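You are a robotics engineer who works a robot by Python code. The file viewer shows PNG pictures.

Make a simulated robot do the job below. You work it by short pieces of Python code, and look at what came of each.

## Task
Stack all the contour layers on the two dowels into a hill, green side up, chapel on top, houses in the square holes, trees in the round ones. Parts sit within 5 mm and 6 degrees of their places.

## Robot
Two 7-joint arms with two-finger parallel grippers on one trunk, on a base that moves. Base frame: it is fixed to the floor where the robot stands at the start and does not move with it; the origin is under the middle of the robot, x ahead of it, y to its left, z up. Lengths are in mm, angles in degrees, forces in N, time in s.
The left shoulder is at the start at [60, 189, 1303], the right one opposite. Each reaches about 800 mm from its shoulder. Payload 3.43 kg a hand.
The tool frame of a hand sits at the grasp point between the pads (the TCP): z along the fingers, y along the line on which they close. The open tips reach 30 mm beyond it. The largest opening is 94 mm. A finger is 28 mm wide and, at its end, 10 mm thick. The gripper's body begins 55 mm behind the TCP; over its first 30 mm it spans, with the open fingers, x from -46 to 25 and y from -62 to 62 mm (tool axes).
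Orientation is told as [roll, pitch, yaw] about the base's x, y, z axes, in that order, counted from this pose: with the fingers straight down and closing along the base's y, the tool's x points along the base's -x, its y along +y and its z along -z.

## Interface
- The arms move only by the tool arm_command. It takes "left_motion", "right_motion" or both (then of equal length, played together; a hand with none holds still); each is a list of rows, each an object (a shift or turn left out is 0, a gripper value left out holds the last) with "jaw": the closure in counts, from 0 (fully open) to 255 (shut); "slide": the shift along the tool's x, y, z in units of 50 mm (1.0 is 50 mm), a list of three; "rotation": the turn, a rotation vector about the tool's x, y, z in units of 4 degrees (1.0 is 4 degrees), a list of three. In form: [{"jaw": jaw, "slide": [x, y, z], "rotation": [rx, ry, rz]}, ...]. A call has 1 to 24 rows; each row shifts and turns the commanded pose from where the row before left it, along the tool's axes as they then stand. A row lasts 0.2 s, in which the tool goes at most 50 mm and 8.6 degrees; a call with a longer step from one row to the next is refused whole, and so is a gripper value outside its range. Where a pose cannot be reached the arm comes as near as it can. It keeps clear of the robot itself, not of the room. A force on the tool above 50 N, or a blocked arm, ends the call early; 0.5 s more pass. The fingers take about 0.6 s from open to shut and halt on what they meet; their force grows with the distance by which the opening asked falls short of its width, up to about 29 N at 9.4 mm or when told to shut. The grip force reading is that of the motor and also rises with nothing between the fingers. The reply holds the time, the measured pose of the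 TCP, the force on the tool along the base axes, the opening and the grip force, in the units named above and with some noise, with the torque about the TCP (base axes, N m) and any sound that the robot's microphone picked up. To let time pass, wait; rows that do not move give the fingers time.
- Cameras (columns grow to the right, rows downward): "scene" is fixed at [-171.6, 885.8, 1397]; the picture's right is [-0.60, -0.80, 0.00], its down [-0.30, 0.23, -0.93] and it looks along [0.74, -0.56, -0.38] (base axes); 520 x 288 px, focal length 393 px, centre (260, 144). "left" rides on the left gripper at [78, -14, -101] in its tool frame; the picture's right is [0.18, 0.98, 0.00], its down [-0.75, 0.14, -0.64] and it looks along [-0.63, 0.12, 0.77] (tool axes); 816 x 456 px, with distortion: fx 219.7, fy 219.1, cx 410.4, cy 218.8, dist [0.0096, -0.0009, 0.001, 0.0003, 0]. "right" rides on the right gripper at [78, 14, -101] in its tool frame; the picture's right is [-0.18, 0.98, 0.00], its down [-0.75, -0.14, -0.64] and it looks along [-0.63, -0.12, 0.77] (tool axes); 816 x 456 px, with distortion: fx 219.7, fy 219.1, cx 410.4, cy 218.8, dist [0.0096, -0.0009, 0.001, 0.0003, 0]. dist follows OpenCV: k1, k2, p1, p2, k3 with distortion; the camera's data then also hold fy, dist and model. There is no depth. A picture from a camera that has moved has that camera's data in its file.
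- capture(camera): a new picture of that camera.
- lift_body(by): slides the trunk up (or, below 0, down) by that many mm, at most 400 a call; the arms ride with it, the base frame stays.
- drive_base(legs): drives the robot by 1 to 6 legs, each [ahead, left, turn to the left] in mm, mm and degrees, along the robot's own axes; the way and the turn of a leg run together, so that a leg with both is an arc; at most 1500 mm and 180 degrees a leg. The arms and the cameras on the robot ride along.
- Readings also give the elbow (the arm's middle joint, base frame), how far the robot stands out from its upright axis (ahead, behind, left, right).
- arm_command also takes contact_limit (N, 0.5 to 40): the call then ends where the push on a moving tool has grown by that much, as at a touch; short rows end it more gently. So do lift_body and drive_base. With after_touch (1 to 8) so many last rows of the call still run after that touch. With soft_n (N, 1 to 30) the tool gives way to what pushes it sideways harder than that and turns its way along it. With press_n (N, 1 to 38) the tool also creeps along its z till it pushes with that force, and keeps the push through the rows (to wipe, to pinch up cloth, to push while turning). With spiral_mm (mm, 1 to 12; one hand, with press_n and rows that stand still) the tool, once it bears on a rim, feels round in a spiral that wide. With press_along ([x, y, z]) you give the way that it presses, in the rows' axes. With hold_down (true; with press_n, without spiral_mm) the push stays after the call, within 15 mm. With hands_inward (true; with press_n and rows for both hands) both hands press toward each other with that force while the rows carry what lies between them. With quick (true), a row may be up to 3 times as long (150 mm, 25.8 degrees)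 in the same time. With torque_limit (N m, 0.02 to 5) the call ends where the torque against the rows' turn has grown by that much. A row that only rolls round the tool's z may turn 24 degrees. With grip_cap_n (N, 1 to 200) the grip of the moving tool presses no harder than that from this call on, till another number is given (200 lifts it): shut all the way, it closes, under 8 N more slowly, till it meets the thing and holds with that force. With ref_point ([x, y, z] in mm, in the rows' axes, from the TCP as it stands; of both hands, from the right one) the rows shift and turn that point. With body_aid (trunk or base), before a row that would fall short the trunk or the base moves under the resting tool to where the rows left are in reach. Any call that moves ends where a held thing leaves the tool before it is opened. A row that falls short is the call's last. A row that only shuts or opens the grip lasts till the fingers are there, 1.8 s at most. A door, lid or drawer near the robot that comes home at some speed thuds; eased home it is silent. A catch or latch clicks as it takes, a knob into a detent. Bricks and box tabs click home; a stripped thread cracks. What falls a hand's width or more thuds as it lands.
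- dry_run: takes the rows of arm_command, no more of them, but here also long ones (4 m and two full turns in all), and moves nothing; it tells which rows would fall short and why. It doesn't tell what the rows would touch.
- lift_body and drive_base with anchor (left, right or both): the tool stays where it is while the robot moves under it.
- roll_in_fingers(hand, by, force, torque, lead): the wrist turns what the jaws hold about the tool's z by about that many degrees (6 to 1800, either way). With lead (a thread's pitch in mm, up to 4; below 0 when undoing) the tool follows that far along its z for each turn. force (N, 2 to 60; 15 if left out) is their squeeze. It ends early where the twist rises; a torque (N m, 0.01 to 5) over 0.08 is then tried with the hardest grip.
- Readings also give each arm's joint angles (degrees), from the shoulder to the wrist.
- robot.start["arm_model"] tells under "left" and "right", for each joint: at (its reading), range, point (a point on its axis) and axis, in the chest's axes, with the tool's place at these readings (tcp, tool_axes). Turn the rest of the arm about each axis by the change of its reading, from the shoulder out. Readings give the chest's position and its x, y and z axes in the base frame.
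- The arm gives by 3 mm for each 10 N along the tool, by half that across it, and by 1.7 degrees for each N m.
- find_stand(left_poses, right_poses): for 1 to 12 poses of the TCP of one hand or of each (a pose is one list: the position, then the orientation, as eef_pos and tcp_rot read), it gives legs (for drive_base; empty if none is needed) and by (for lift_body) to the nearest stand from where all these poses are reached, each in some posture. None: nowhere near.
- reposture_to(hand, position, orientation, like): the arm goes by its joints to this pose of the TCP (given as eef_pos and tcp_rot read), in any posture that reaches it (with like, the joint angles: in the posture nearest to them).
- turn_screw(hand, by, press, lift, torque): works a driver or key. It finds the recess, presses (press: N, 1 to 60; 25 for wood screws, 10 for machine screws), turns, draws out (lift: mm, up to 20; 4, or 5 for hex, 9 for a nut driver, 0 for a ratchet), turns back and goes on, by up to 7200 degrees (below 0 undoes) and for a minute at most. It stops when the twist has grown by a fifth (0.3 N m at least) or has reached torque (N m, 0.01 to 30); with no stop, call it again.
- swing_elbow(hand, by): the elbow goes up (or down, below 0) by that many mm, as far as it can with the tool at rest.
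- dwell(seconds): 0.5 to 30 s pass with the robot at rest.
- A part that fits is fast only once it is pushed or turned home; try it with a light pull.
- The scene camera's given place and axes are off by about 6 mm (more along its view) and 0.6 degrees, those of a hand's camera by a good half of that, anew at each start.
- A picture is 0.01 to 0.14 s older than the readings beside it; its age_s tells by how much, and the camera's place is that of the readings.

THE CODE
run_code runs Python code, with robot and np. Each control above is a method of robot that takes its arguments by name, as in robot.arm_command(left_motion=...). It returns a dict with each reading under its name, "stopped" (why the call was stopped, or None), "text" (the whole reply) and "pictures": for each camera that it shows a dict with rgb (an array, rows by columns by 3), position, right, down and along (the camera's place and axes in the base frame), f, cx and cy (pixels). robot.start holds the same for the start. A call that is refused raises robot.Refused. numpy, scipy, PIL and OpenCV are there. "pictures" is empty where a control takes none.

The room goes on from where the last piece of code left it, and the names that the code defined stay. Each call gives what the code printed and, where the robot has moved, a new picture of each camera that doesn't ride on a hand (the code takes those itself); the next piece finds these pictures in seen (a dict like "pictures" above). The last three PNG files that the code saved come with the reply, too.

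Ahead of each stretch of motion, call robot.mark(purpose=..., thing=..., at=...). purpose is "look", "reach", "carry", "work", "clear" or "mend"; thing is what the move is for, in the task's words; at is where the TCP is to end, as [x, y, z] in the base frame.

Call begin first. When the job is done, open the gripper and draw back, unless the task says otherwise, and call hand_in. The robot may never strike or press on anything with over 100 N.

Request:
begin()

```text
The code runs in /workdir/runs/start0.
time: 0.0
left_eef_pos: [387.8, 311.1, 1172.8]
left_tcp_rot: [0.0, 0.1, 0.0]
left_force: [0.3, -0.4, -0.3]
left_wrist_torque: [-0.01, -0.02, 0.01]
left_grip_width: 94.1
left_finger_force: 0.1
left_joint angles: [20.6, 19.8, 8.3, 115.5, 0.0, 36.4, -20.6]
left_elbow: [208.1, 242.9, 1579.6]
right_eef_pos: [366.1, -375.9, 1136.1]
right_tcp_rot: [0.1, 0.2, 0.0]
right_force: [0.6, -0.6, 0.5]
right_wrist_torque: [-0.01, -0.01, -0.02]
right_grip_width: 94.0
right_finger_force: 0.0
right_joint angles: [31.7, 17.3, 25.1, 104.4, 0.0, 33.2, -31.7]
right_elbow: [214.2, -280.6, 1545.9]
trunk travel left (down, up): [-875.0, 115.0]
robot x, y, heading: [1.2, -4.2, 0.1]
stands out: [439.0, 230.0, 373.0, 439.0]
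chest position: [1.8, -0.5, 1301.9]
chest axes: [[1.0, 0.0, -0.0013], [0.0, 1.0, 0.0002], [0.0013, -0.0002, 1.0]]
at 0 s; pictures: scene
```

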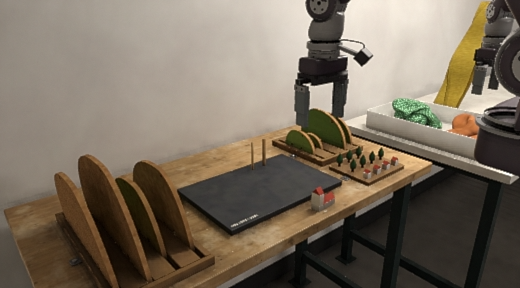

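```python
from PIL import Image
import cv2, json
print(robot.start.keys())
print(json.dumps(robot.start['arm_model'],default=str))
def save(p,name,s=1):
    im=Image.fromarray(p['rgb'])
    if s!=1: im=im.resize((int(im.width*s),int(im.height*s)),Image.BICUBIC)
    im.save(name)
P={}
for c in ['scene','left','right']:
    r=robot.capture(camera=c)
    P[c]=r['pictures'][c]
    print({k:v for k,v in P[c].items() if k!='rgb'})
save(P['scene'],'s.png',3);save(P['left'],'l.png',2);save(P['right'],'r.png',2)
print(r['text'])
```

```text
dict_keys(['stopped', 'text', 'time', 'left_eef_pos', 'left_tcp_rot', 'left_force', 'left_wrist_torque', 'left_grip_width', 'left_finger_force', 'left_joint angles', 'left_elbow', 'right_eef_pos', 'right_tcp_rot', 'right_force', 'right_wrist_torque', 'right_grip_width', 'right_finger_force', 'right_joint angles', 'right_elbow', 'trunk travel left (down, up)', 'robot x, y, heading', 'stands out', 'chest position', 'chest axes', 'pictures', 'arm_model'])
{"left": {"at": [20.6, 19.78, 8.34, 115.45, 0.01, 36.41, -20.6], "range": [[-129.0, 129.0], [-18.0, 155.0], [-26.0, 95.0], [2.0, 147.0], [-164.0, 164.0], [-115.0, 55.0], [-172.0, 172.0]], "point": [[58.4, 189.1, -99.6], [58.3, 189.1, 0.4], [108.4, 208.0, 149.9], [206.9, 245.1, 273.7], [281.2, 273.0, 224.7], [383.6, 311.4, 76.9], [383.7, 311.4, 6.9]], "axis": [[-0.0013, 0.0002, 1.0], [-0.3518, 0.9361, -0.0006], [-0.3518, 0.9361, -0.0006], [-0.3518, 0.9361, -0.0006], [-0.5569, -0.2088, 0.8039], [-0.3519, 0.936, -0.0007], [-0.0017, 0.0001, 1.0]], "slides": [false, false, false, false, false, false, false], "tcp": [383.9, 311.4, -128.1], "tool_axes": [[-1.0, 0.0, -0.0017], [0.0, 1.0, -0.0001], [0.0017, -0.0001, -1.0]]}, "right": {"at": [31.73, 17.27, 25.15, 104.38, 0.01, 33.18, -31.75], "range": [[-129.0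, 129.0], [-18.0, 155.0], [-26.0, 95.0], [2.0, 147.0], [-164.0, 164.0], [-115.0, 55.0], [-172.0, 172.0]], "point": [[58.4, -188.6, -99.5], [58.3, -188.6, 0.5], [98.2, -213.4, 152.2], [210.9, -283.1, 246.1], [276.0, -323.3, 192.8], [361.8, -376.3, 39.0], [361.9, -376.3, -31.0]], "axis": [[0.0013, -0.0002, -1.0], [0.5259, 0.8505, 0.0005], [0.5259, 0.8505, 0.0005], [0.5259, 0.8505, 0.0005], [0.4668, -0.2881, -0.8361], [0.5261, 0.8504, 0.0007], [0.0016, -0.0002, -1.0]], "slides": [false, false, false, false, false, false, false], "tcp": [362.1, -376.3, -166.0], "tool_axes": [[-1.0, -0.0001, -0.0016], [-0.0001, 1.0, -0.0002], [0.0016, -0.0002, -1.0]]}}
{'position': array([-171.6,  885.8, 1397. ]), 'right': array([-0.6014, -0.799 ,  0.    ]), 'down': array([-0.3017,  0.227 , -0.926 ]), 'along': array([ 0.7398, -0.5569, -0.3776]), 'f': 392.6, 'cx': 260.0, 'cy': 144.0, 'age_s': 0.128}
{'position': array([ 311.2,  296.8, 1274.6]), 'right': array([-1.835e-01,  9.830e-01, -8.000e-04]), 'down': array([0.7549, 0.1415, 0.6404]), 'along': array([ 0.6296,  0.1169, -0.7681]), 'f': 219.7, 'cx': 410.4, 'cy': 218.8, 'fy': 219.1, 'dist': array([ 0.0096, -0.0009,  0.001 ,  0.0003,  0.    ]), 'model': 'radial', 'age_s': 0.032}
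{'position': array([ 286.7, -362.4, 1235.9]), 'right': array([ 0.1825,  0.9832, -0.0015]), 'down': array([ 0.7541, -0.139 ,  0.6419]), 'along': array([ 0.631 , -0.1183, -0.7668]), 'f': 219.7, 'cx': 410.4, 'cy': 218.8, 'fy': 219.1, 'dist': array([ 0.0096, -0.0009,  0.001 ,  0.0003,  0.    ]), 'model': 'radial', 'age_s': 0.022}
taken
at 0 s; pictures: s.png, l.png, r.png
```

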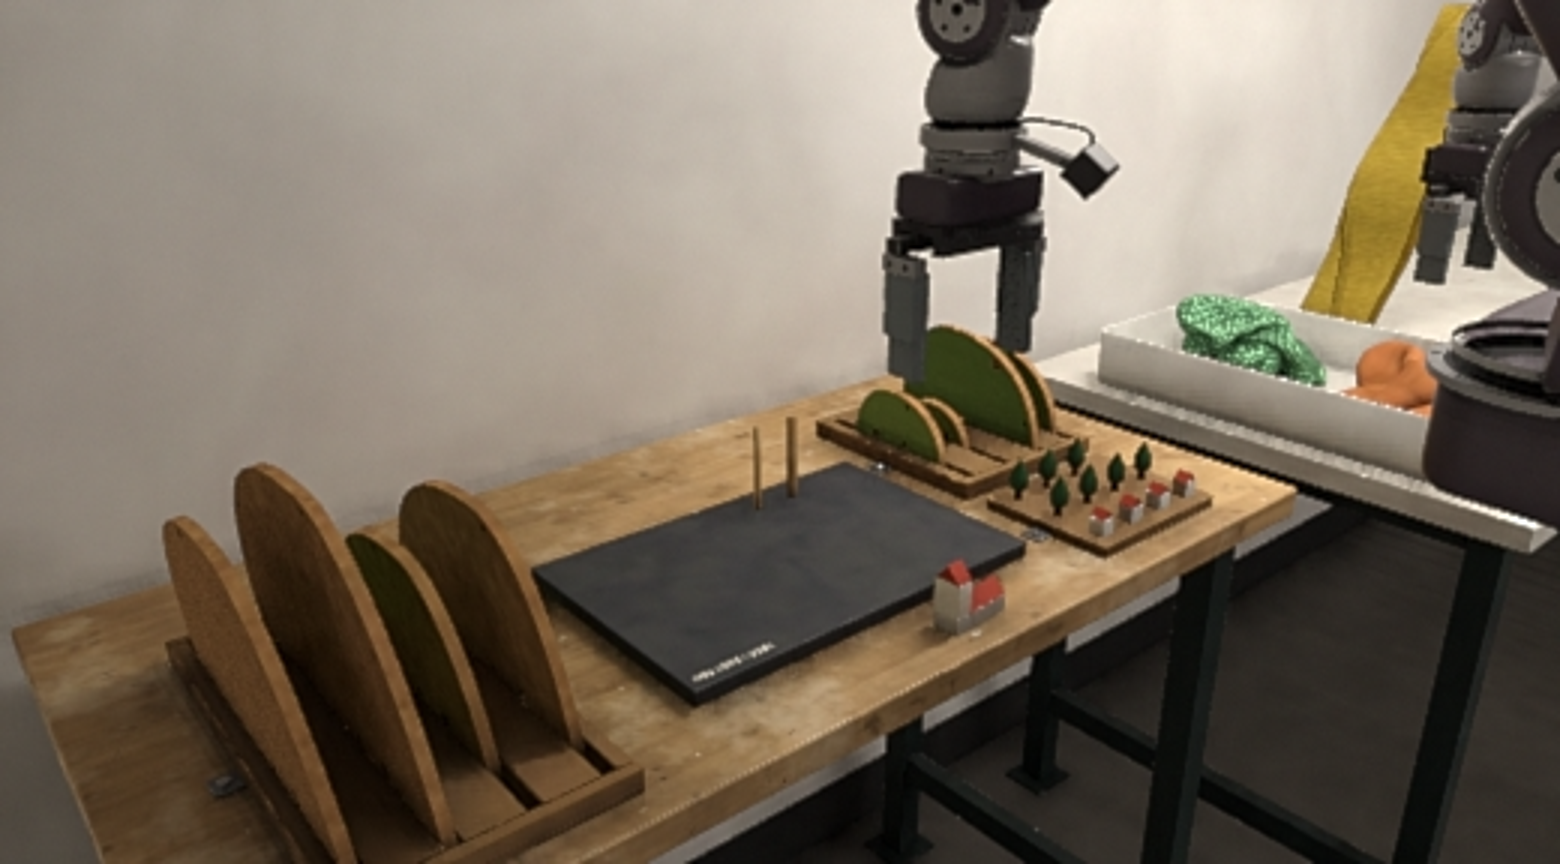

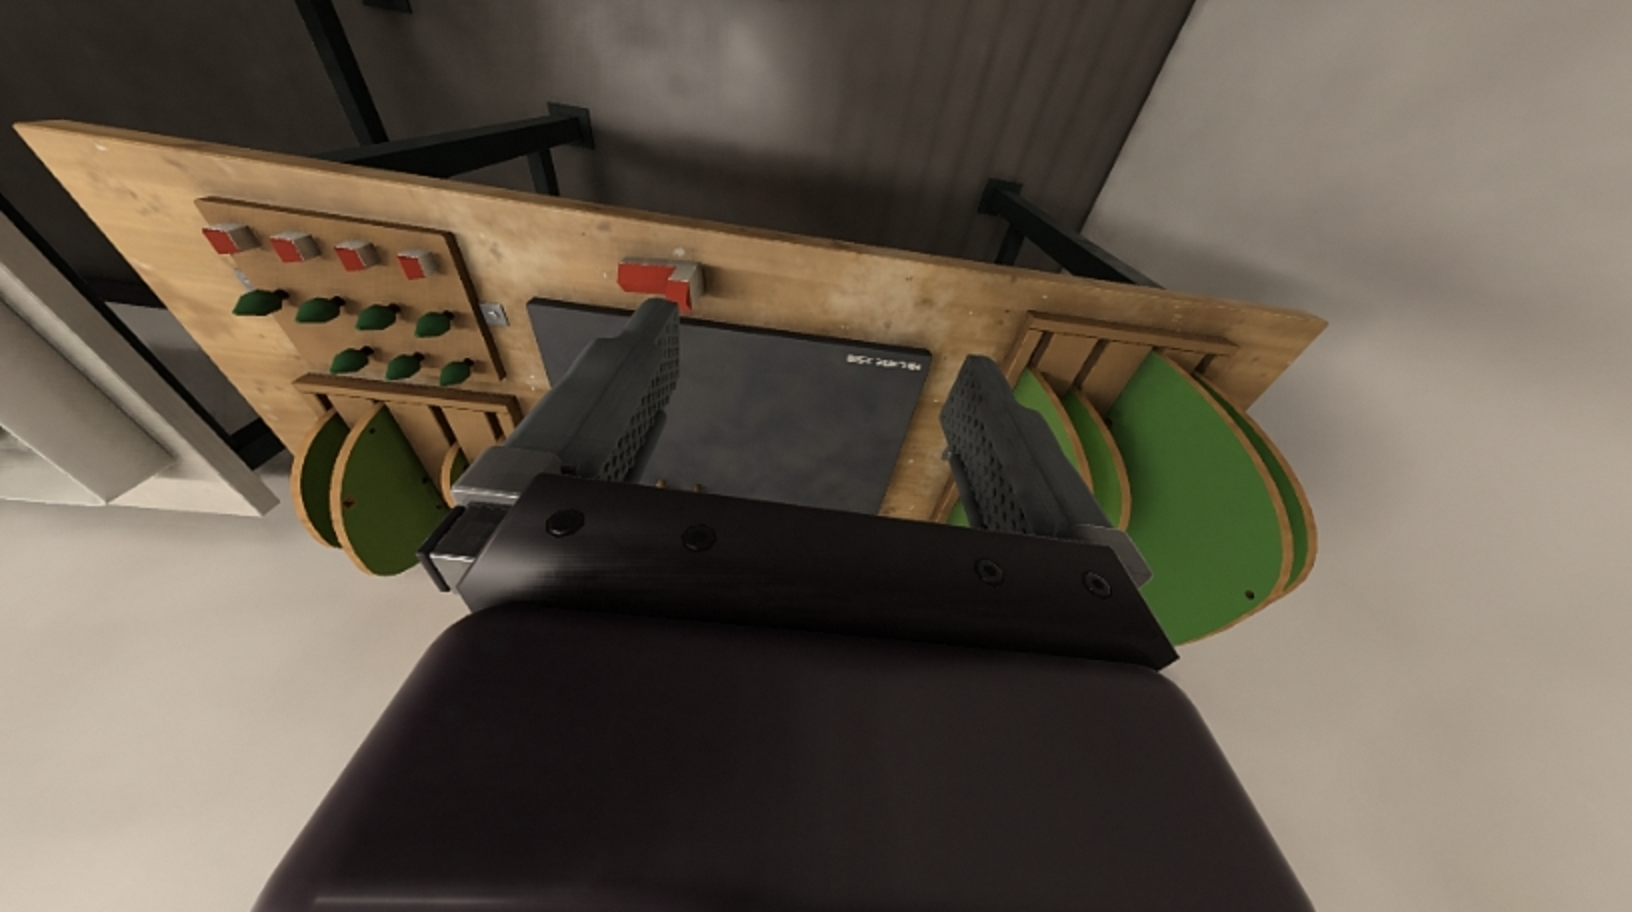

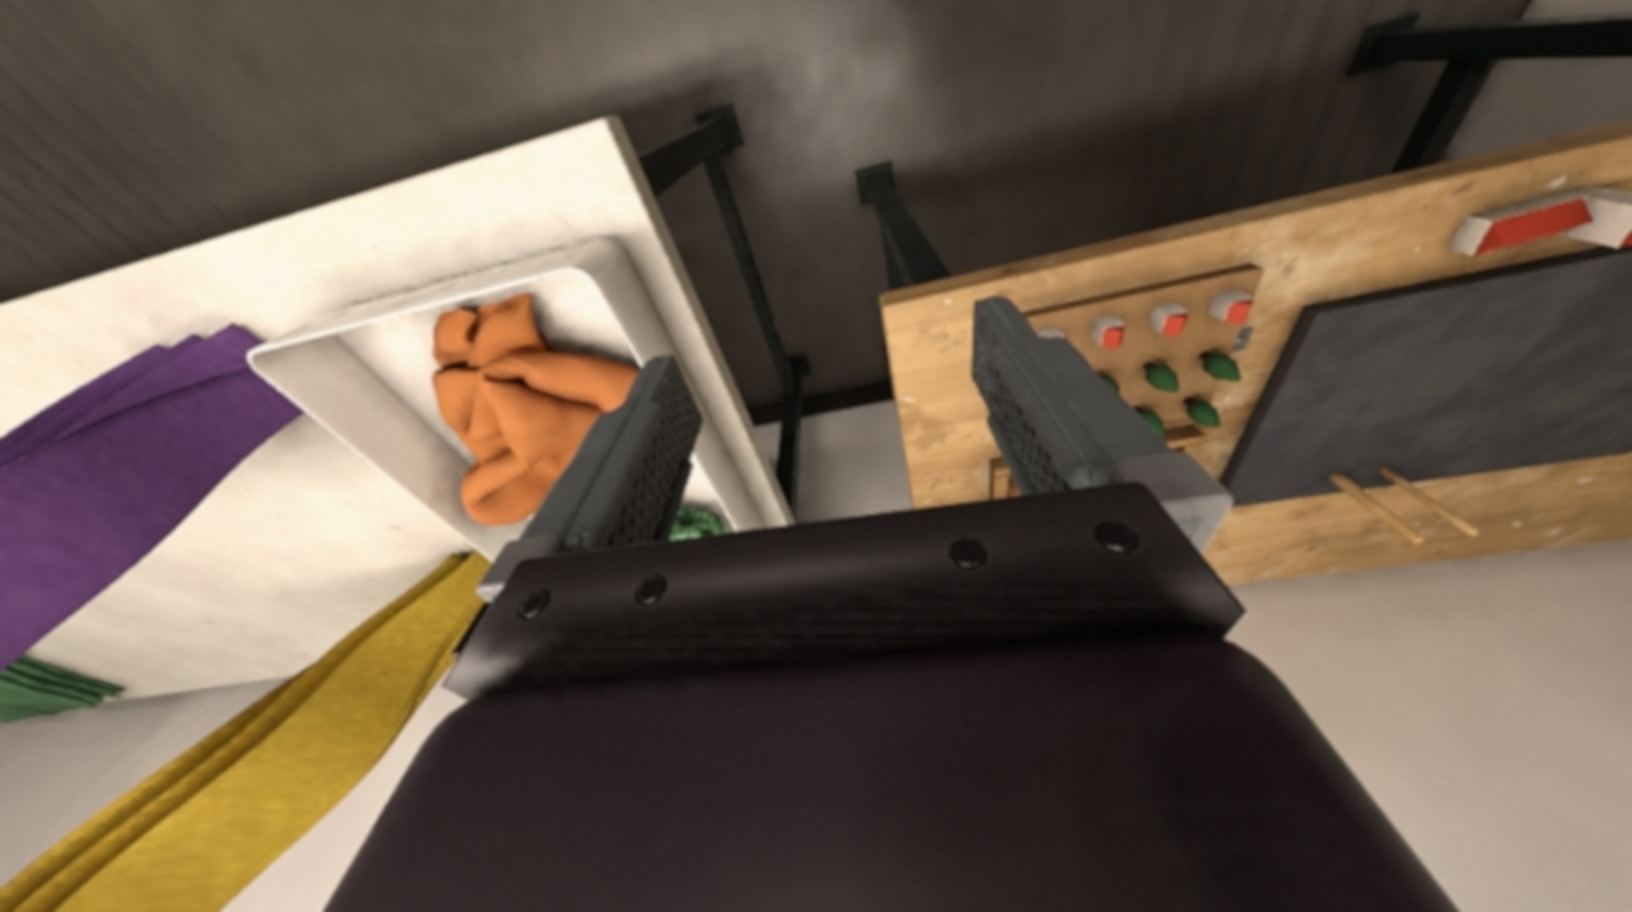

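```python
from scipy.spatial.transform import Rotation as Rot
from scipy.optimize import least_squares
np.set_printoptions(suppress=True,precision=2,linewidth=150)
def cap(c,n=4):
    ps=[robot.capture(camera=c)['pictures'][c] for i in range(n)]
    p=dict(ps[-1]); p['rgb']=np.clip(np.mean([q['rgb'].astype(float) for q in ps],0)+.5,0,255).astype(np.uint8)
    for k in ['position','right','down','along']:
        p[k]=np.mean([q[k] for q in ps],0)
    p['cam']=c
    return p
def Kd(p):
    K=np.array([[p['f'],0,p['cx']],[0,p.get('fy',p['f']),p['cy']],[0,0,1.]])
    return K,np.array(p.get('dist',np.zeros(5)),float)
def Rc(p):
    M=np.array([p['right'],p['down'],p['along']],float)
    u,s,vt=np.linalg.svd(M); return u@vt
def proj(p,X):
    X=np.atleast_2d(np.array(X,float)); K,d=Kd(p)
    c=(X-p['position'])@Rc(p).T
    uv,_=cv2.projectPoints(c.reshape(-1,1,3),np.zeros(3),np.zeros(3),K,d)
    return uv.reshape(-1,2)
def ray(p,uv):
    K,d=Kd(p); uv=np.atleast_2d(np.array(uv,float))
    n=cv2.undistortPointsIter(uv.reshape(-1,1,2),K,d,None,None,(3,50,1e-10)).reshape(-1,2) if hasattr(cv2,'undistortPointsIter') else cv2.undistortPoints(uv.reshape(-1,1,2),K,d).reshape(-1,2)
    v=np.c_[n,np.ones(len(n))]@Rc(p)
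    return v/np.linalg.norm(v,axis=1)[:,None]
def onplane(p,uv,p0,n):
    v=ray(p,uv); n=np.array(n,float)
    t=((np.array(p0,float)-p['position'])@n)/(v@n)
    return p['position']+v*t[:,None]
def onz(p,uv,z): return onplane(p,uv,[0,0,z],[0,0,1])
def tri(*obs):
    A=np.zeros((3,3));b=np.zeros(3)
    for p,uv in obs:
        v=ray(p,uv)[0];M=np.eye(3)-np.outer(v,v);A+=M;b+=M@p['position']
    X=np.linalg.solve(A,b)
    return X,[np.round(proj(p,X)[0]-uv,1) for p,uv in obs]
def crop(p,box,s,name,grid=10,gain=1.0,marks=None,gamma=1.0):
    x0,y0,x1,y1=box
    im=p['rgb'][y0:y1,x0:x1].astype(float)
    im=np.clip(255*(im*gain/255)**gamma,0,255).astype(np.uint8)
    im=cv2.resize(im,None,fx=s,fy=s,interpolation=cv2.INTER_CUBIC)
    im=np.ascontiguousarray(im)
    if grid:
        for x in range((x0//grid+1)*grid,x1,grid):
            u=int((x-x0+.5)*s); cv2.line(im,(u,0),(u,8),(255,255,0),1); 
            if (x//grid)%2==0: cv2.putText(im,str(x),(u-12,20),0,.4,(255,255,0),1)
        for y in range((y0//grid+1)*grid,y1,grid):
            u=int((y-y0+.5)*s); cv2.line(im,(0,u),(8,u),(255,255,0),1)
            if (y//grid)%2==0: cv2.putText(im,str(y),(10,u+4),0,.4,(255,255,0),1)
    if marks is not None:
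        for m in marks:
            cv2.circle(im,(int((m[0]-x0+.5)*s),int((m[1]-y0+.5)*s)),2,(255,0,255),-1)
    Image.fromarray(im).save(name)
S0=cap('scene',8);L0=cap('left',6);R0=cap('right',6)
crop(S0,(240,90,440,230),8,'a.png',gamma=.8)
crop(S0,(0,130,240,288),6,'b.png',gamma=.8)
crop(L0,(80,80,370,300),5,'c.png',gamma=.8)
```

```text
at 0 s; pictures: a.png, b.png, c.png
```

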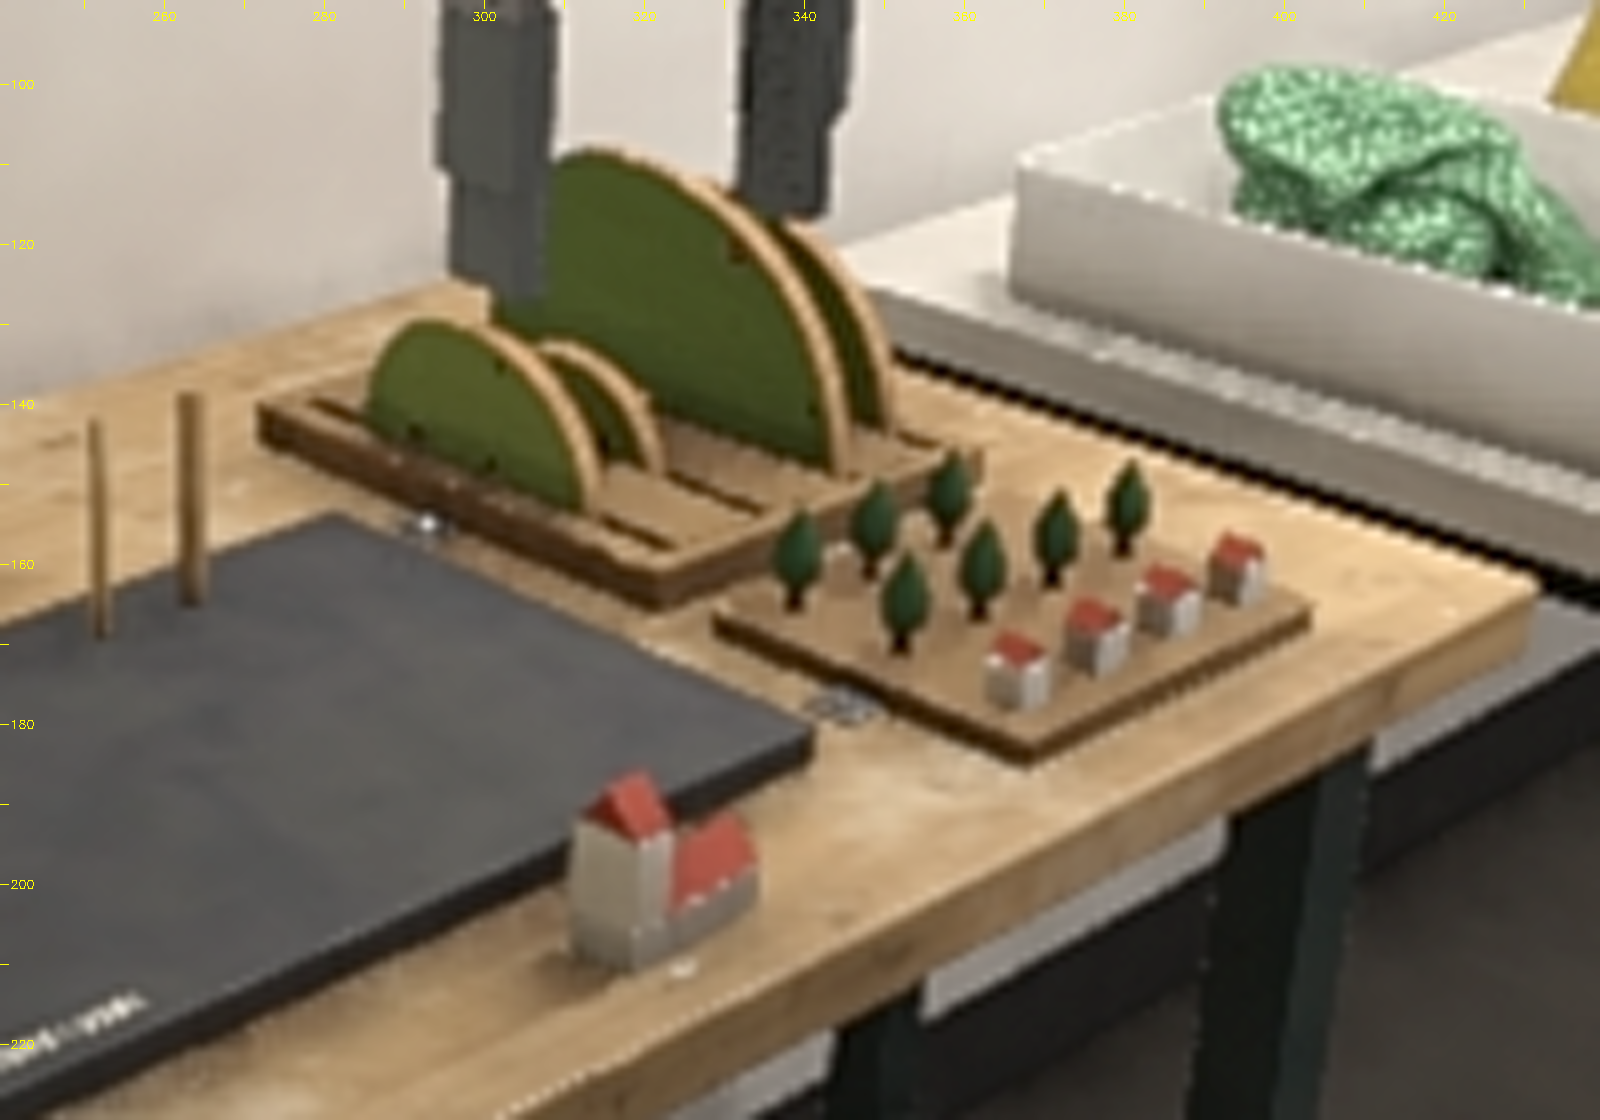

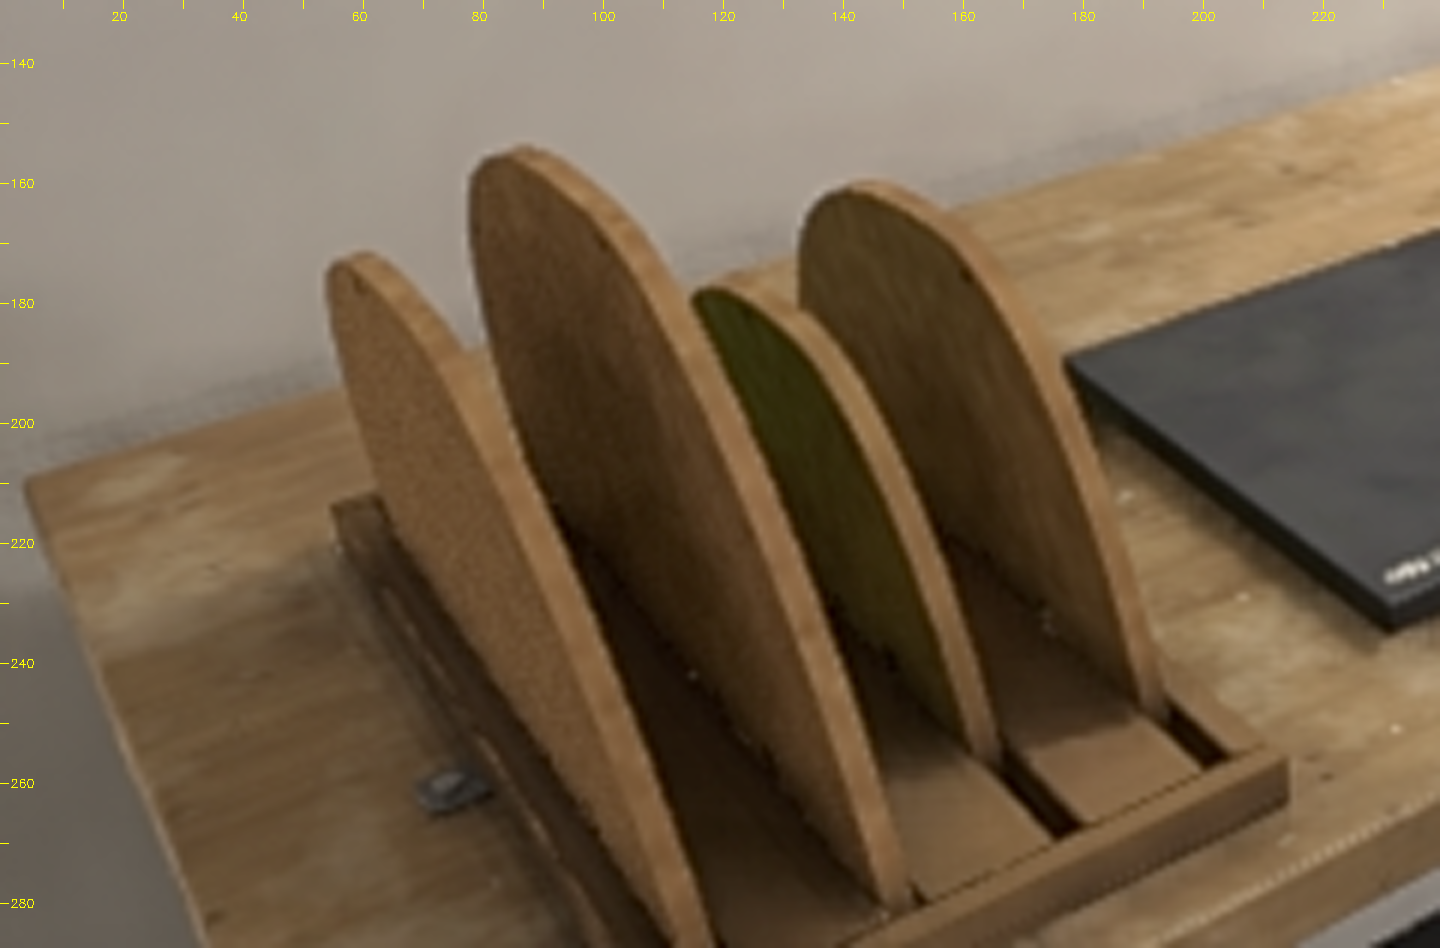

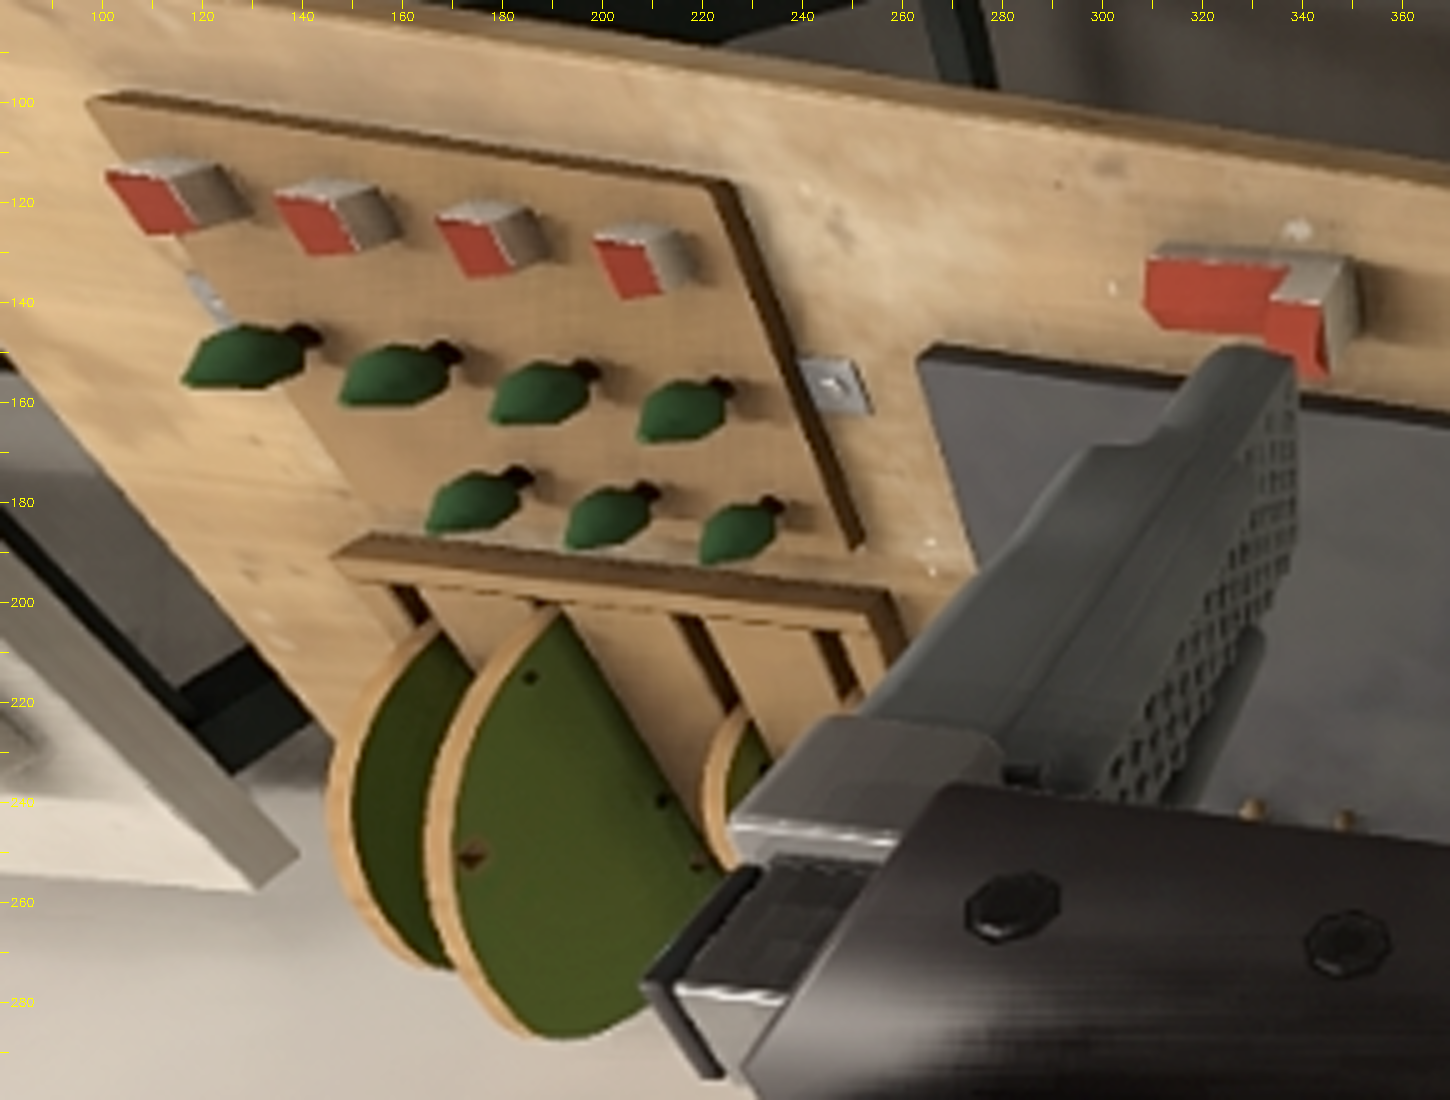

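```python
crop(L0,(400,130,680,340),5,'a.png',gamma=.8)
crop(R0,(430,60,816,300),4,'b.png',gamma=.8)
crop(S0,(160,125,360,245),8,'c.png',gamma=.8)
```

```text
at 0 s; pictures: a.png, b.png, c.png
```

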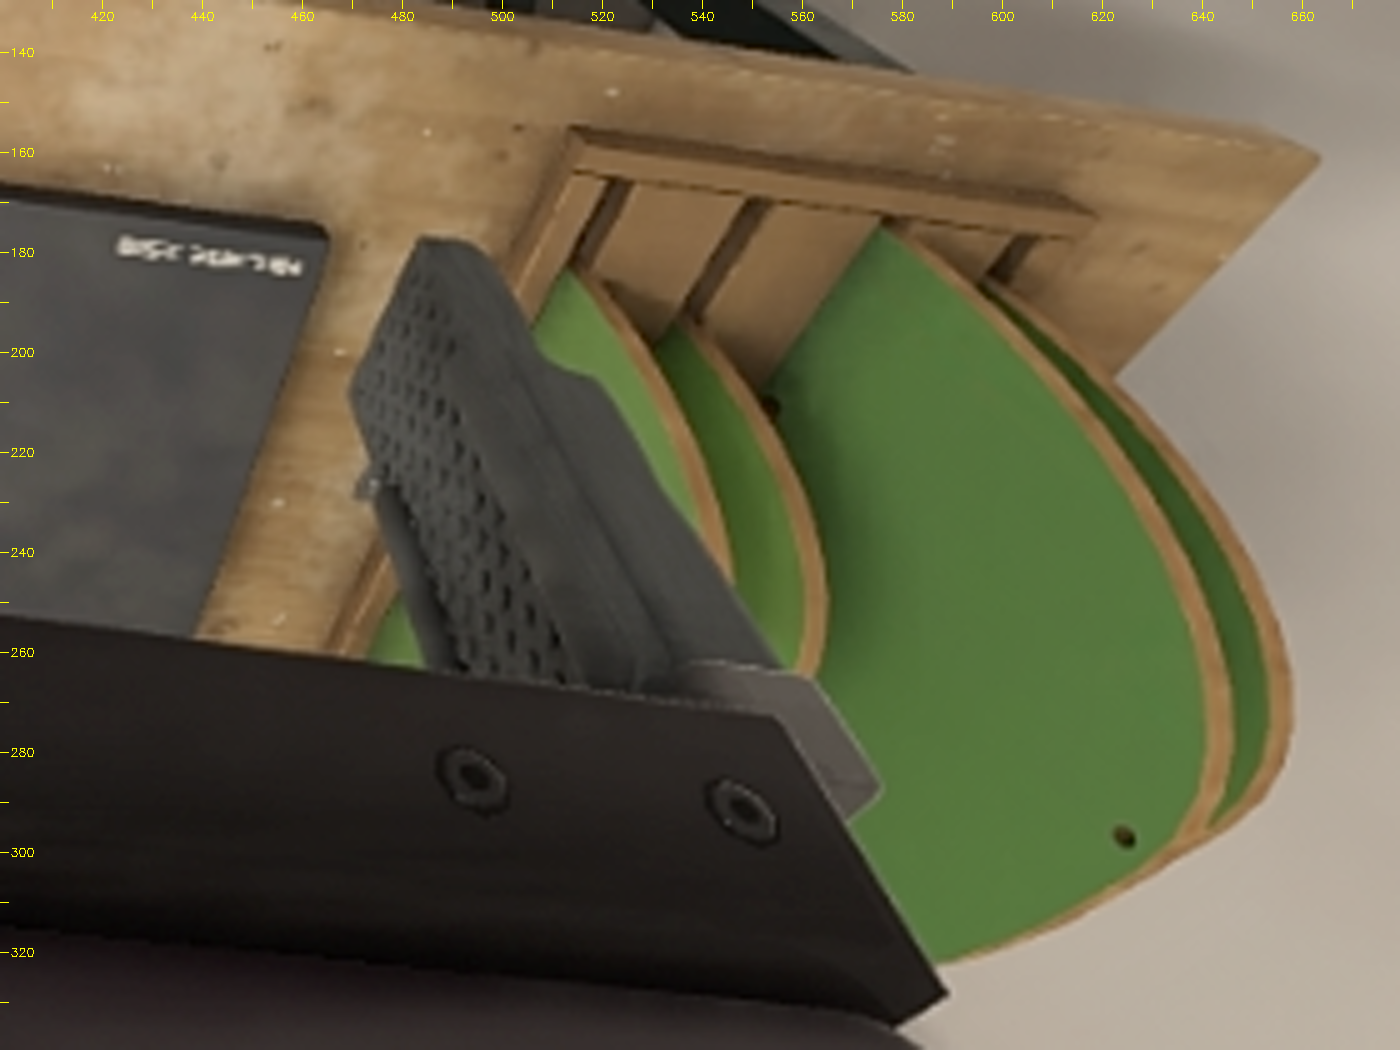

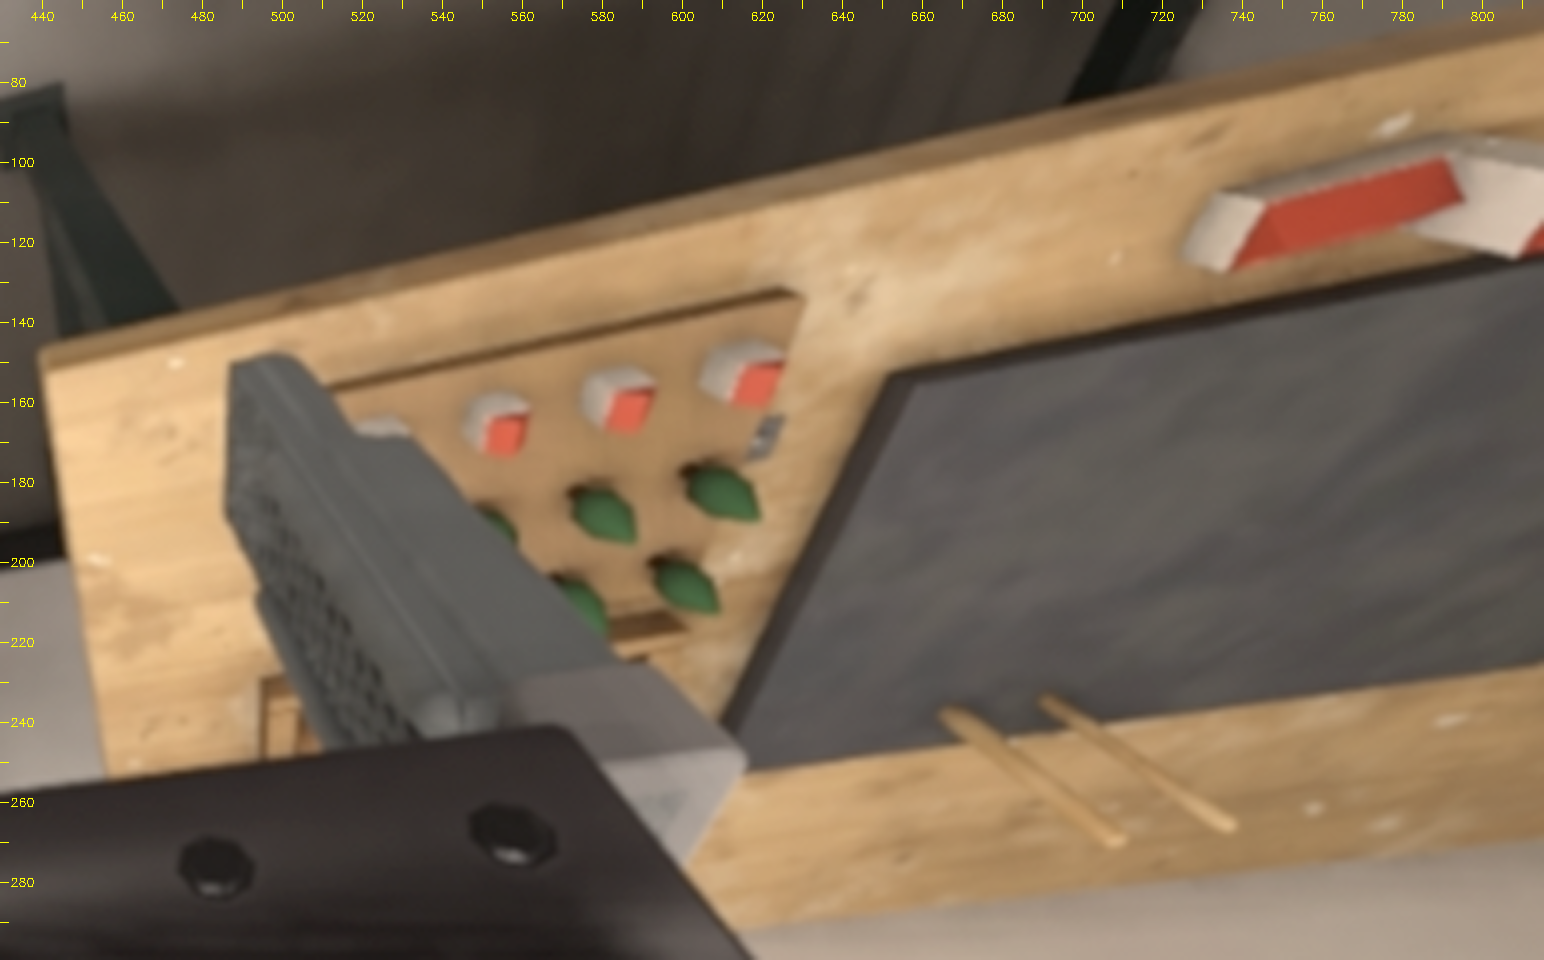

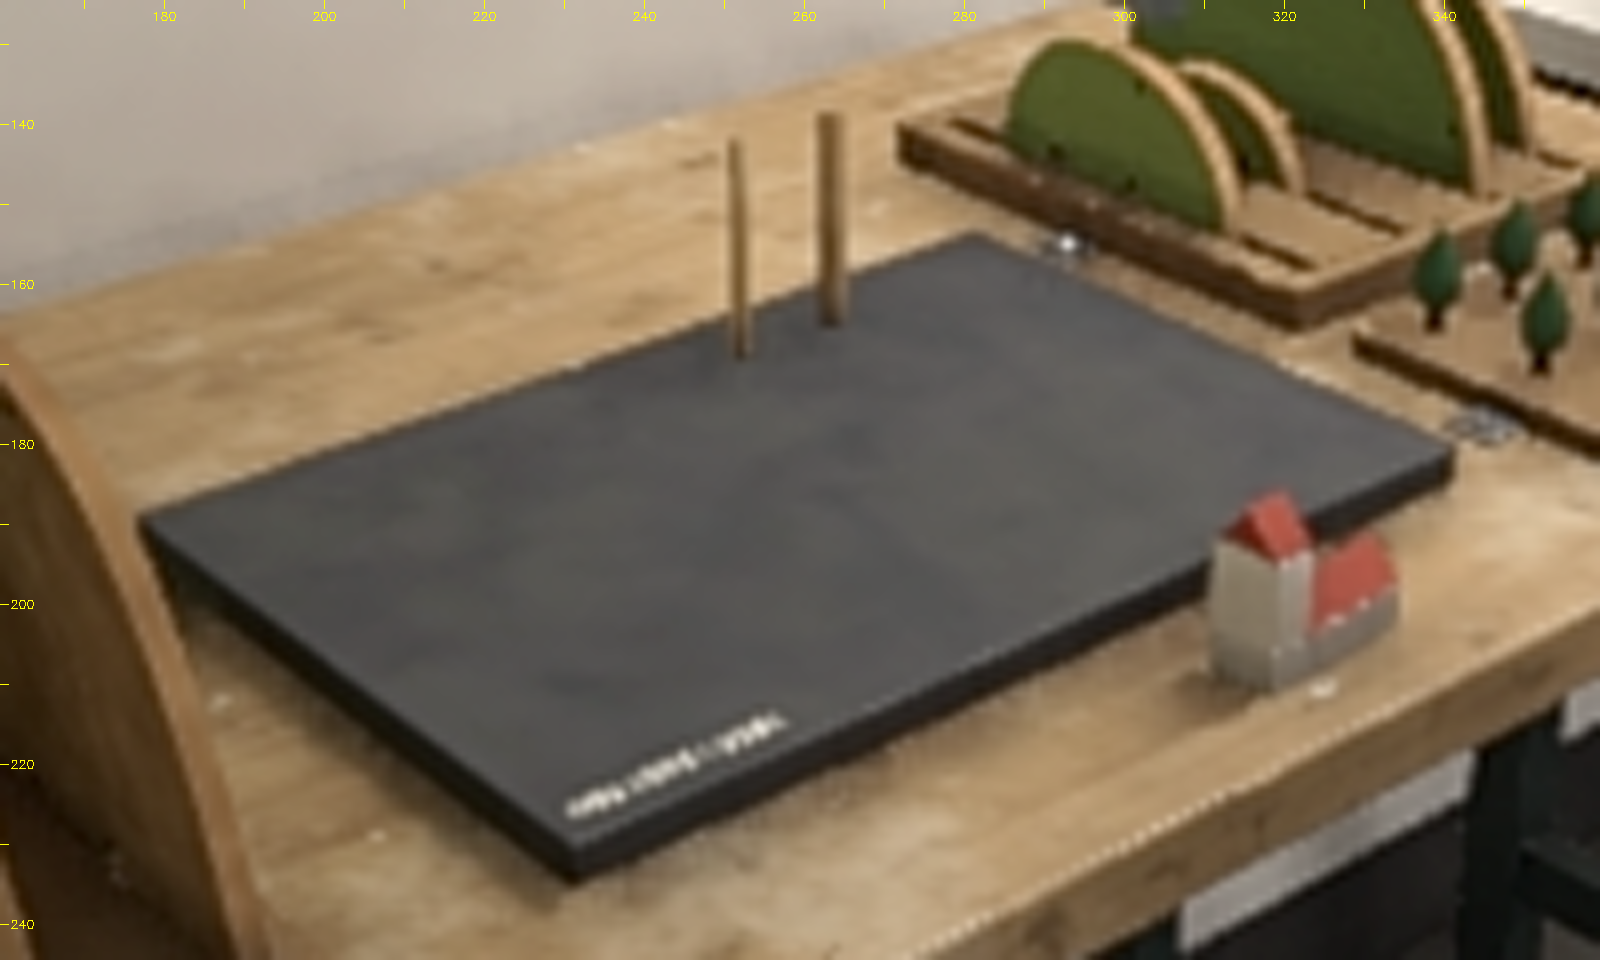

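```python
def T(name,*obs):
    X,e=tri(*obs);print(name,X,e);return X
T('board nr',(S0,(341,180.7)),(L0,(263,152)),(R0,(658,154.5)))
T('board nl',(S0,(231.5,230)),(L0,(465.2,177)))
T('thick base',(S0,(263.2,164.8)),(L0,(330,240.5)),(R0,(666,238)))
T('thick top',(S0,(263,138.7)),(R0,(709.5,269.5)))
T('thin base',(S0,(252,169)),(L0,(348.5,243)),(R0,(690.5,234.5)))
T('thin top',(S0,(251.3,142)),(R0,(736.5,266)))
T('table nr',(S0,(431.5,162.3)),(L0,(7,62)),(R0,(440.5,152)))
T('tray nl',(S0,(368,182)),(L0,(220.5,116)),(R0,(630,134)))
T('tray nr',(S0,(403.2,165.3)),(L0,(96.5,99.5)))
T('tray fl',(S0,(328.7,166.3)),(L0,(249,189.5)))
T('tree tip',(S0,(353.2,158)),(L0,(207.3,167)),(R0,(619,189.5)))
T('tree tip',(S0,(339.7,152.3)),(L0,(219.7,191.5)),(R0,(609,212.5)))
T('tree tip',(S0,(363,153.7)),(L0,(177.5,163.5)),(R0,(588,195)))
T('tree tip',(S0,(381,146.3)),(L0,(116,155.7)))
T('rackR nl top',(S0,(321.7,161)),(L0,(253,203)))
T('rackL nr top',(S0,(214,255.7)),(L0,(516,158.5)))
T('white spot',(S0,(324.8,210.6)),(L0,(339,125.5)),(R0,(778,90.5)))
```

```text
board nr [535.44  45.57 848.38] [array([-0.4, -2.6]), array([ 2.9, -2.8]), array([-2.8,  0.2])]
board nl [520.53 456.55 841.99] [array([-1.5, -1.1]), array([-0.6, -2. ])]
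thick base [766.66 166.34 851.7 ] [array([-0. , -3.1]), array([ 2.4, -1.6]), array([-2.8, -1.6])]
thick top [763.24 172.96 943.35] [array([-0.7, -2.1]), array([-2.3, -3.5])]
thin base [764.17 215.19 852.2 ] [array([-0.3, -3.4]), array([ 2.2, -2.3]), array([-3. , -1.3])]
thin top [761.8  219.93 942.84] [array([-0.6, -1.9]), array([-2.2, -3.1])]
table nr [ 465.48 -339.44  826.55] [array([-0.6, -1.7]), array([ 4.3, -1.1]), array([-1.2, -1. ])]
tray nl [483.77 -17.39 844.76] [array([-0.5, -2.4]), array([ 2.8, -0.9]), array([-2.2, -1.7])]
tray nr [ 510.24 -250.57  818.2 ] [array([ 1. , -0.4]), array([3.1, 1.3])]
tray fl [666.6  -39.2  814.64] [array([-0.6, -0.2]), array([-0.7, -0.8])]
tree tip [563.72 -36.36 893.01] [array([-0.5, -2.8]), array([ 3.2, -1.9]), array([-2.3, -1.8])]
tree tip [617.86 -33.54 893.74] [array([-0.4, -2.5]), array([ 2.5, -1.7]), array([-1.8, -1.5])]
tree tip [566.04 -86.57 893.54] [array([-0.6, -2.7]), array([ 3.2, -1.8]), array([-1.9, -1.8])]
tree tip [ 594.05 -227.56  866.25] [array([ 0.5, -0.1]), array([1.3, 0.5])]
rackR nl top [696.02 -32.02 826.71] [array([-1. , -0.4]), array([-1. , -1.3])]
rackL nr top [458.89 543.02 844.75] [array([-1.8, -1.4]), array([-0.6, -2.3])]
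white spot [462.25 189.46 831.21] [array([-0.6, -2.6]), array([ 2.3, -2.6]), array([-5. ,  0.7])]
at 0 s; pictures: none, as the robot has not moved
```

```python
import time
def adj(p,x):
    q=dict(p); Rm=Rot.from_rotvec(np.radians(x[3:6])).as_matrix()
    q['position']=p['position']+x[:3]
    M=Rc(p)@Rm.T
    q['right'],q['down'],q['along']=M
    return q
obs={
'board nr':dict(S=(341,180.7),L=(263,152),R=(658,154.5)),
'board nl':dict(S=(231.5,230),L=(465.2,177)),
'board fl':dict(S=(176.5,189.3)),'board fr':dict(S=(281,153.3)),
'thick base':dict(S=(263.2,164.8),L=(330,240.5),R=(666,238)),
'thick top':dict(S=(263,138.7),R=(709.5,269.5)),
'thin base':dict(S=(252,169),L=(348.5,243),R=(690.5,234.5)),
'thin top':dict(S=(251.3,142),R=(736.5,266)),
'table nr':dict(S=(431.5,162.3),L=(7,62),R=(440.5,152)),
'table nl':dict(L=(663.5,161)),
'table fl':dict(S=(3.5,209.5)),
'tray nl':dict(S=(368,182),L=(220.5,116),R=(630,134)),
'tray nr':dict(S=(403.2,165.3),L=(96.5,99.5)),
'tray fl':dict(S=(328.7,166.3),L=(249,189.5)),
't1':dict(S=(353.2,158),L=(207.3,167),R=(619,189.5)),
't5':dict(S=(339.7,152.3),L=(219.7,191.5),R=(609,212.5)),
't2':dict(S=(363,153.7),L=(177.5,163.5),R=(588,195)),
't4':dict(S=(381,146.3),L=(116,155.7)),
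'rackR nl':dict(S=(321.7,161),L=(253,203)),
'rackL nr':dict(S=(214,255.7),L=(516,158.5)),
'spot':dict(S=(324.8,210.6),L=(339,125.5),R=(778,90.5)),
'spot2':dict(S=(206.5,229),L=(467.5,200)),
'spot3':dict(S=(187,212),L=(455,230)),
'spot4':dict(S=(232,251),L=(485,156)),
'spot5':dict(L=(50.5,74),R=(473.3,150)),
'spot6':dict(L=(302,137),R=(708,124)),
}
groups=[['board nr','board nl','board fl','board fr','thick base','thin base'],['table nr','table nl','table fl','spot','spot2','spot3','spot4','spot5','spot6'],['tray nl','tray nr','tray fl'],['t1','t5','t2','t4'],['rackR nl','rackL nr']]
names=list(obs); cams0=dict(S=S0,L=L0,R=R0)
X0=[]
for n in names:
    c=list(obs[n])[0]; X0.append(onz(cams0[c],obs[n][c],935 if 'top' in n else 840)[0])
def res(x):
    cs={c:adj(cams0[c],x[6*i:6*i+6]) for i,c in enumerate('SLR')}
    X=dict(zip(names,x[18:].reshape(-1,3))); r=[]
    for n in names:
        for c,uv in obs[n].items(): r+=list((proj(cs[c],X[n])[0]-uv)/0.5)
    for g in groups:
        z=np.array([X[n][2] for n in g]); r+=list((z-z.mean())/0.5)
    for k in ['thick','thin']: r+=list((X[k+' top']-X[k+' base'])[:2]/0.5)
    r+=list(x[:3]/5)+list(x[3:6]/.5)+list(x[6:9]/2.5)+list(x[9:12]/.3)+list(x[12:15]/2.5)+list(x[15:18]/.3)
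    return np.array(r)
s=least_squares(res,np.r_[np.zeros(18),np.ravel(X0)],loss='soft_l1')
print(s.cost,s.x[:18].reshape(3,6))
for n,X in zip(names,s.x[18:].reshape(-1,3)): print(n,X)
S0a,L0a,R0a=[adj(cams0[c],s.x[6*i:6*i+6]) for i,c in enumerate('SLR')]
print(np.round(s.fun[:110],1))
```

```text
21.888705430182558 [[ 1.77 -1.51  2.25 -0.28 -0.39 -0.1 ]
 [-1.67  0.9   0.35 -0.22  0.34  0.14]
 [ 1.06 -0.49 -0.92  0.03  0.36 -0.38]]
board nr [535.11  41.83 853.92]
board nl [513.87 454.08 854.29]
board fl [785.   467.65 854.22]
board fr [806.87  53.25 854.22]
thick base [765.92 163.51 854.25]
thick top [765.72 163.96 948.9 ]
thin base [764.51 211.73 854.37]
thin top [764.45 211.85 947.42]
table nr [ 463.19 -338.19  835.68]
table nl [409.27 854.35 836.08]
table fl [995.93 882.65 836.08]
tray nl [483.38 -20.94 849.6 ]
tray nr [ 492.8  -218.42  849.5 ]
tray fl [637.58 -12.13 849.47]
t1 [563.27 -39.94 897.53]
t5 [617.46 -37.13 897.44]
t2 [565.47 -89.97 897.74]
t4 [ 569.47 -189.83  897.6 ]
rackR nl [669.79  -8.65 856.25]
rackL nr [453.93 538.95 856.19]
spot [462.06 185.9  836.05]
spot2 [580.07 487.05 836.11]
spot3 [680.76 488.72 836.1 ]
spot4 [467.39 484.34 836.05]
spot5 [ 468.5  -280.76  836.56]
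spot6 [498.6  113.4  836.03]
[ 0.4 -0.6 -0.1 -0.9  0.6  2.7  0.1  0.6 -0.1  0.3 -0.  -0.  -0.  -0.   0.3  0.5  1.5  0.4  0.9 -1.3  0.7 -0.7 -1.3  0.8 -0.4 -0.2  0.8 -0.5 -0.1
 -0.4  0.5  0.3 -0.2  0.6 -0.7  0.4 -0.8 -0.3  1.6  1.3  0.   0.   0.   0.   0.   0.3 -0.2  2.3 -0.2 -1.8  1.1 -1.1  0.3  0.   0.3 -0.8  0.2 -0.1
 -0.2 -0.4 -0.1  0.4 -0.  -0.6 -0.1  0.8 -0.6  0.4  0.4  0.1 -0.4  0.1  0.1  0.1 -0.3 -0.5 -0.   0.4 -0.1  0.1 -0.9  0.2 -0.3 -0.3  0.  -0.1  0.1
 -0.   0.1 -0.   0.1 -0.2  0.1  0.2 -0.4 -0.1 -0.2 -0.4  0.1  0.3 -0.   0.3 -0.3 -0.4 -0.1 -0.4  1.  -0.4 -1.7 -0.2]
at 0 s; pictures: none, as the robot has not moved
```

```python
ang=np.radians(2.8); ex=np.array([np.cos(ang),np.sin(ang),0]); ey=np.array([-np.sin(ang),np.cos(ang),0]); ez=np.array([0,0,1.])
def tf(X): X=np.atleast_2d(X); return np.c_[X@ex,X@ey,X[:,2]]
def fromtf(u,v,z): return u*ex+v*ey+z*ez
def rect(p,o,a,b,ra,rb,s=2,gamma=.8,grid=20):
    # image with columns along a (range ra), rows along b (range rb)
    A=np.linspace(ra[0],ra[1],int(abs(ra[1]-ra[0])*s)+1);B=np.linspace(rb[0],rb[1],int(abs(rb[1]-rb[0])*s)+1)
    X=np.array(o,float)+A[None,:,None]*np.array(a,float)+B[:,None,None]*np.array(b,float)
    c=(X-p['position'])@Rc(p).T; K,d=Kd(p)
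    x=c[...,0]/c[...,2];y=c[...,1]/c[...,2];r2=x*x+y*y;f=1+d[0]*r2+d[1]*r2*r2
    u=K[0,0]*(x*f+2*d[2]*x*y+d[3]*(r2+2*x*x))+K[0,2];v=K[1,1]*(y*f+d[2]*(r2+2*y*y)+2*d[3]*x*y)+K[1,2]
    bad=(c[...,2]<=1)|(r2>8);u[bad]=-9;v[bad]=-9
    im=cv2.remap(p['rgb'],u.astype(np.float32),v.astype(np.float32),cv2.INTER_CUBIC)
    im=(255*(im/255.)**gamma).astype(np.uint8)
    if grid:
        ov=im.copy()
        for g in range(int(np.ceil(min(ra)/grid))*grid,int(max(ra))+1,grid):
            i=int(round(abs(g-ra[0])*s));cv2.line(ov,(i,0),(i,im.shape[0]),(255,255,255),1)
        for g in range(int(np.ceil(min(rb)/grid))*grid,int(max(rb))+1,grid):
            i=int(round(abs(g-rb[0])*s));cv2.line(ov,(0,i),(im.shape[1],i),(255,255,255),1)
        im=cv2.addWeighted(im,.82,ov,.18,0)
        st=grid*(1 if grid*s>=38 else 2)
        for g in range(int(np.ceil(min(ra)/st))*st,int(max(ra))+1,st):
            i=int(round(abs(g-ra[0])*s));cv2.putText(im,str(g),(i-12,12),0,.4,(255,255,0),1)
        for g in range(int(np.ceil(min(rb)/st))*st,int(max(rb))+1,st):
            i=int(round(abs(g-rb[0])*s));cv2.putText(im,str(g),(0,i+4),0,.4,(255,255,0),1)
    return im
def sv(im,n): Image.fromarray(im).save(n)
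sv(rect(L0a,[0,0,856],ey,ex,(860,-360),(1050,420),1.3),'a.png')
sv(rect(S0a,[0,0,856],ey,ex,(860,-360),(1050,420),1.3),'b.png')
```

```text
at 0 s; pictures: a.png, b.png
```

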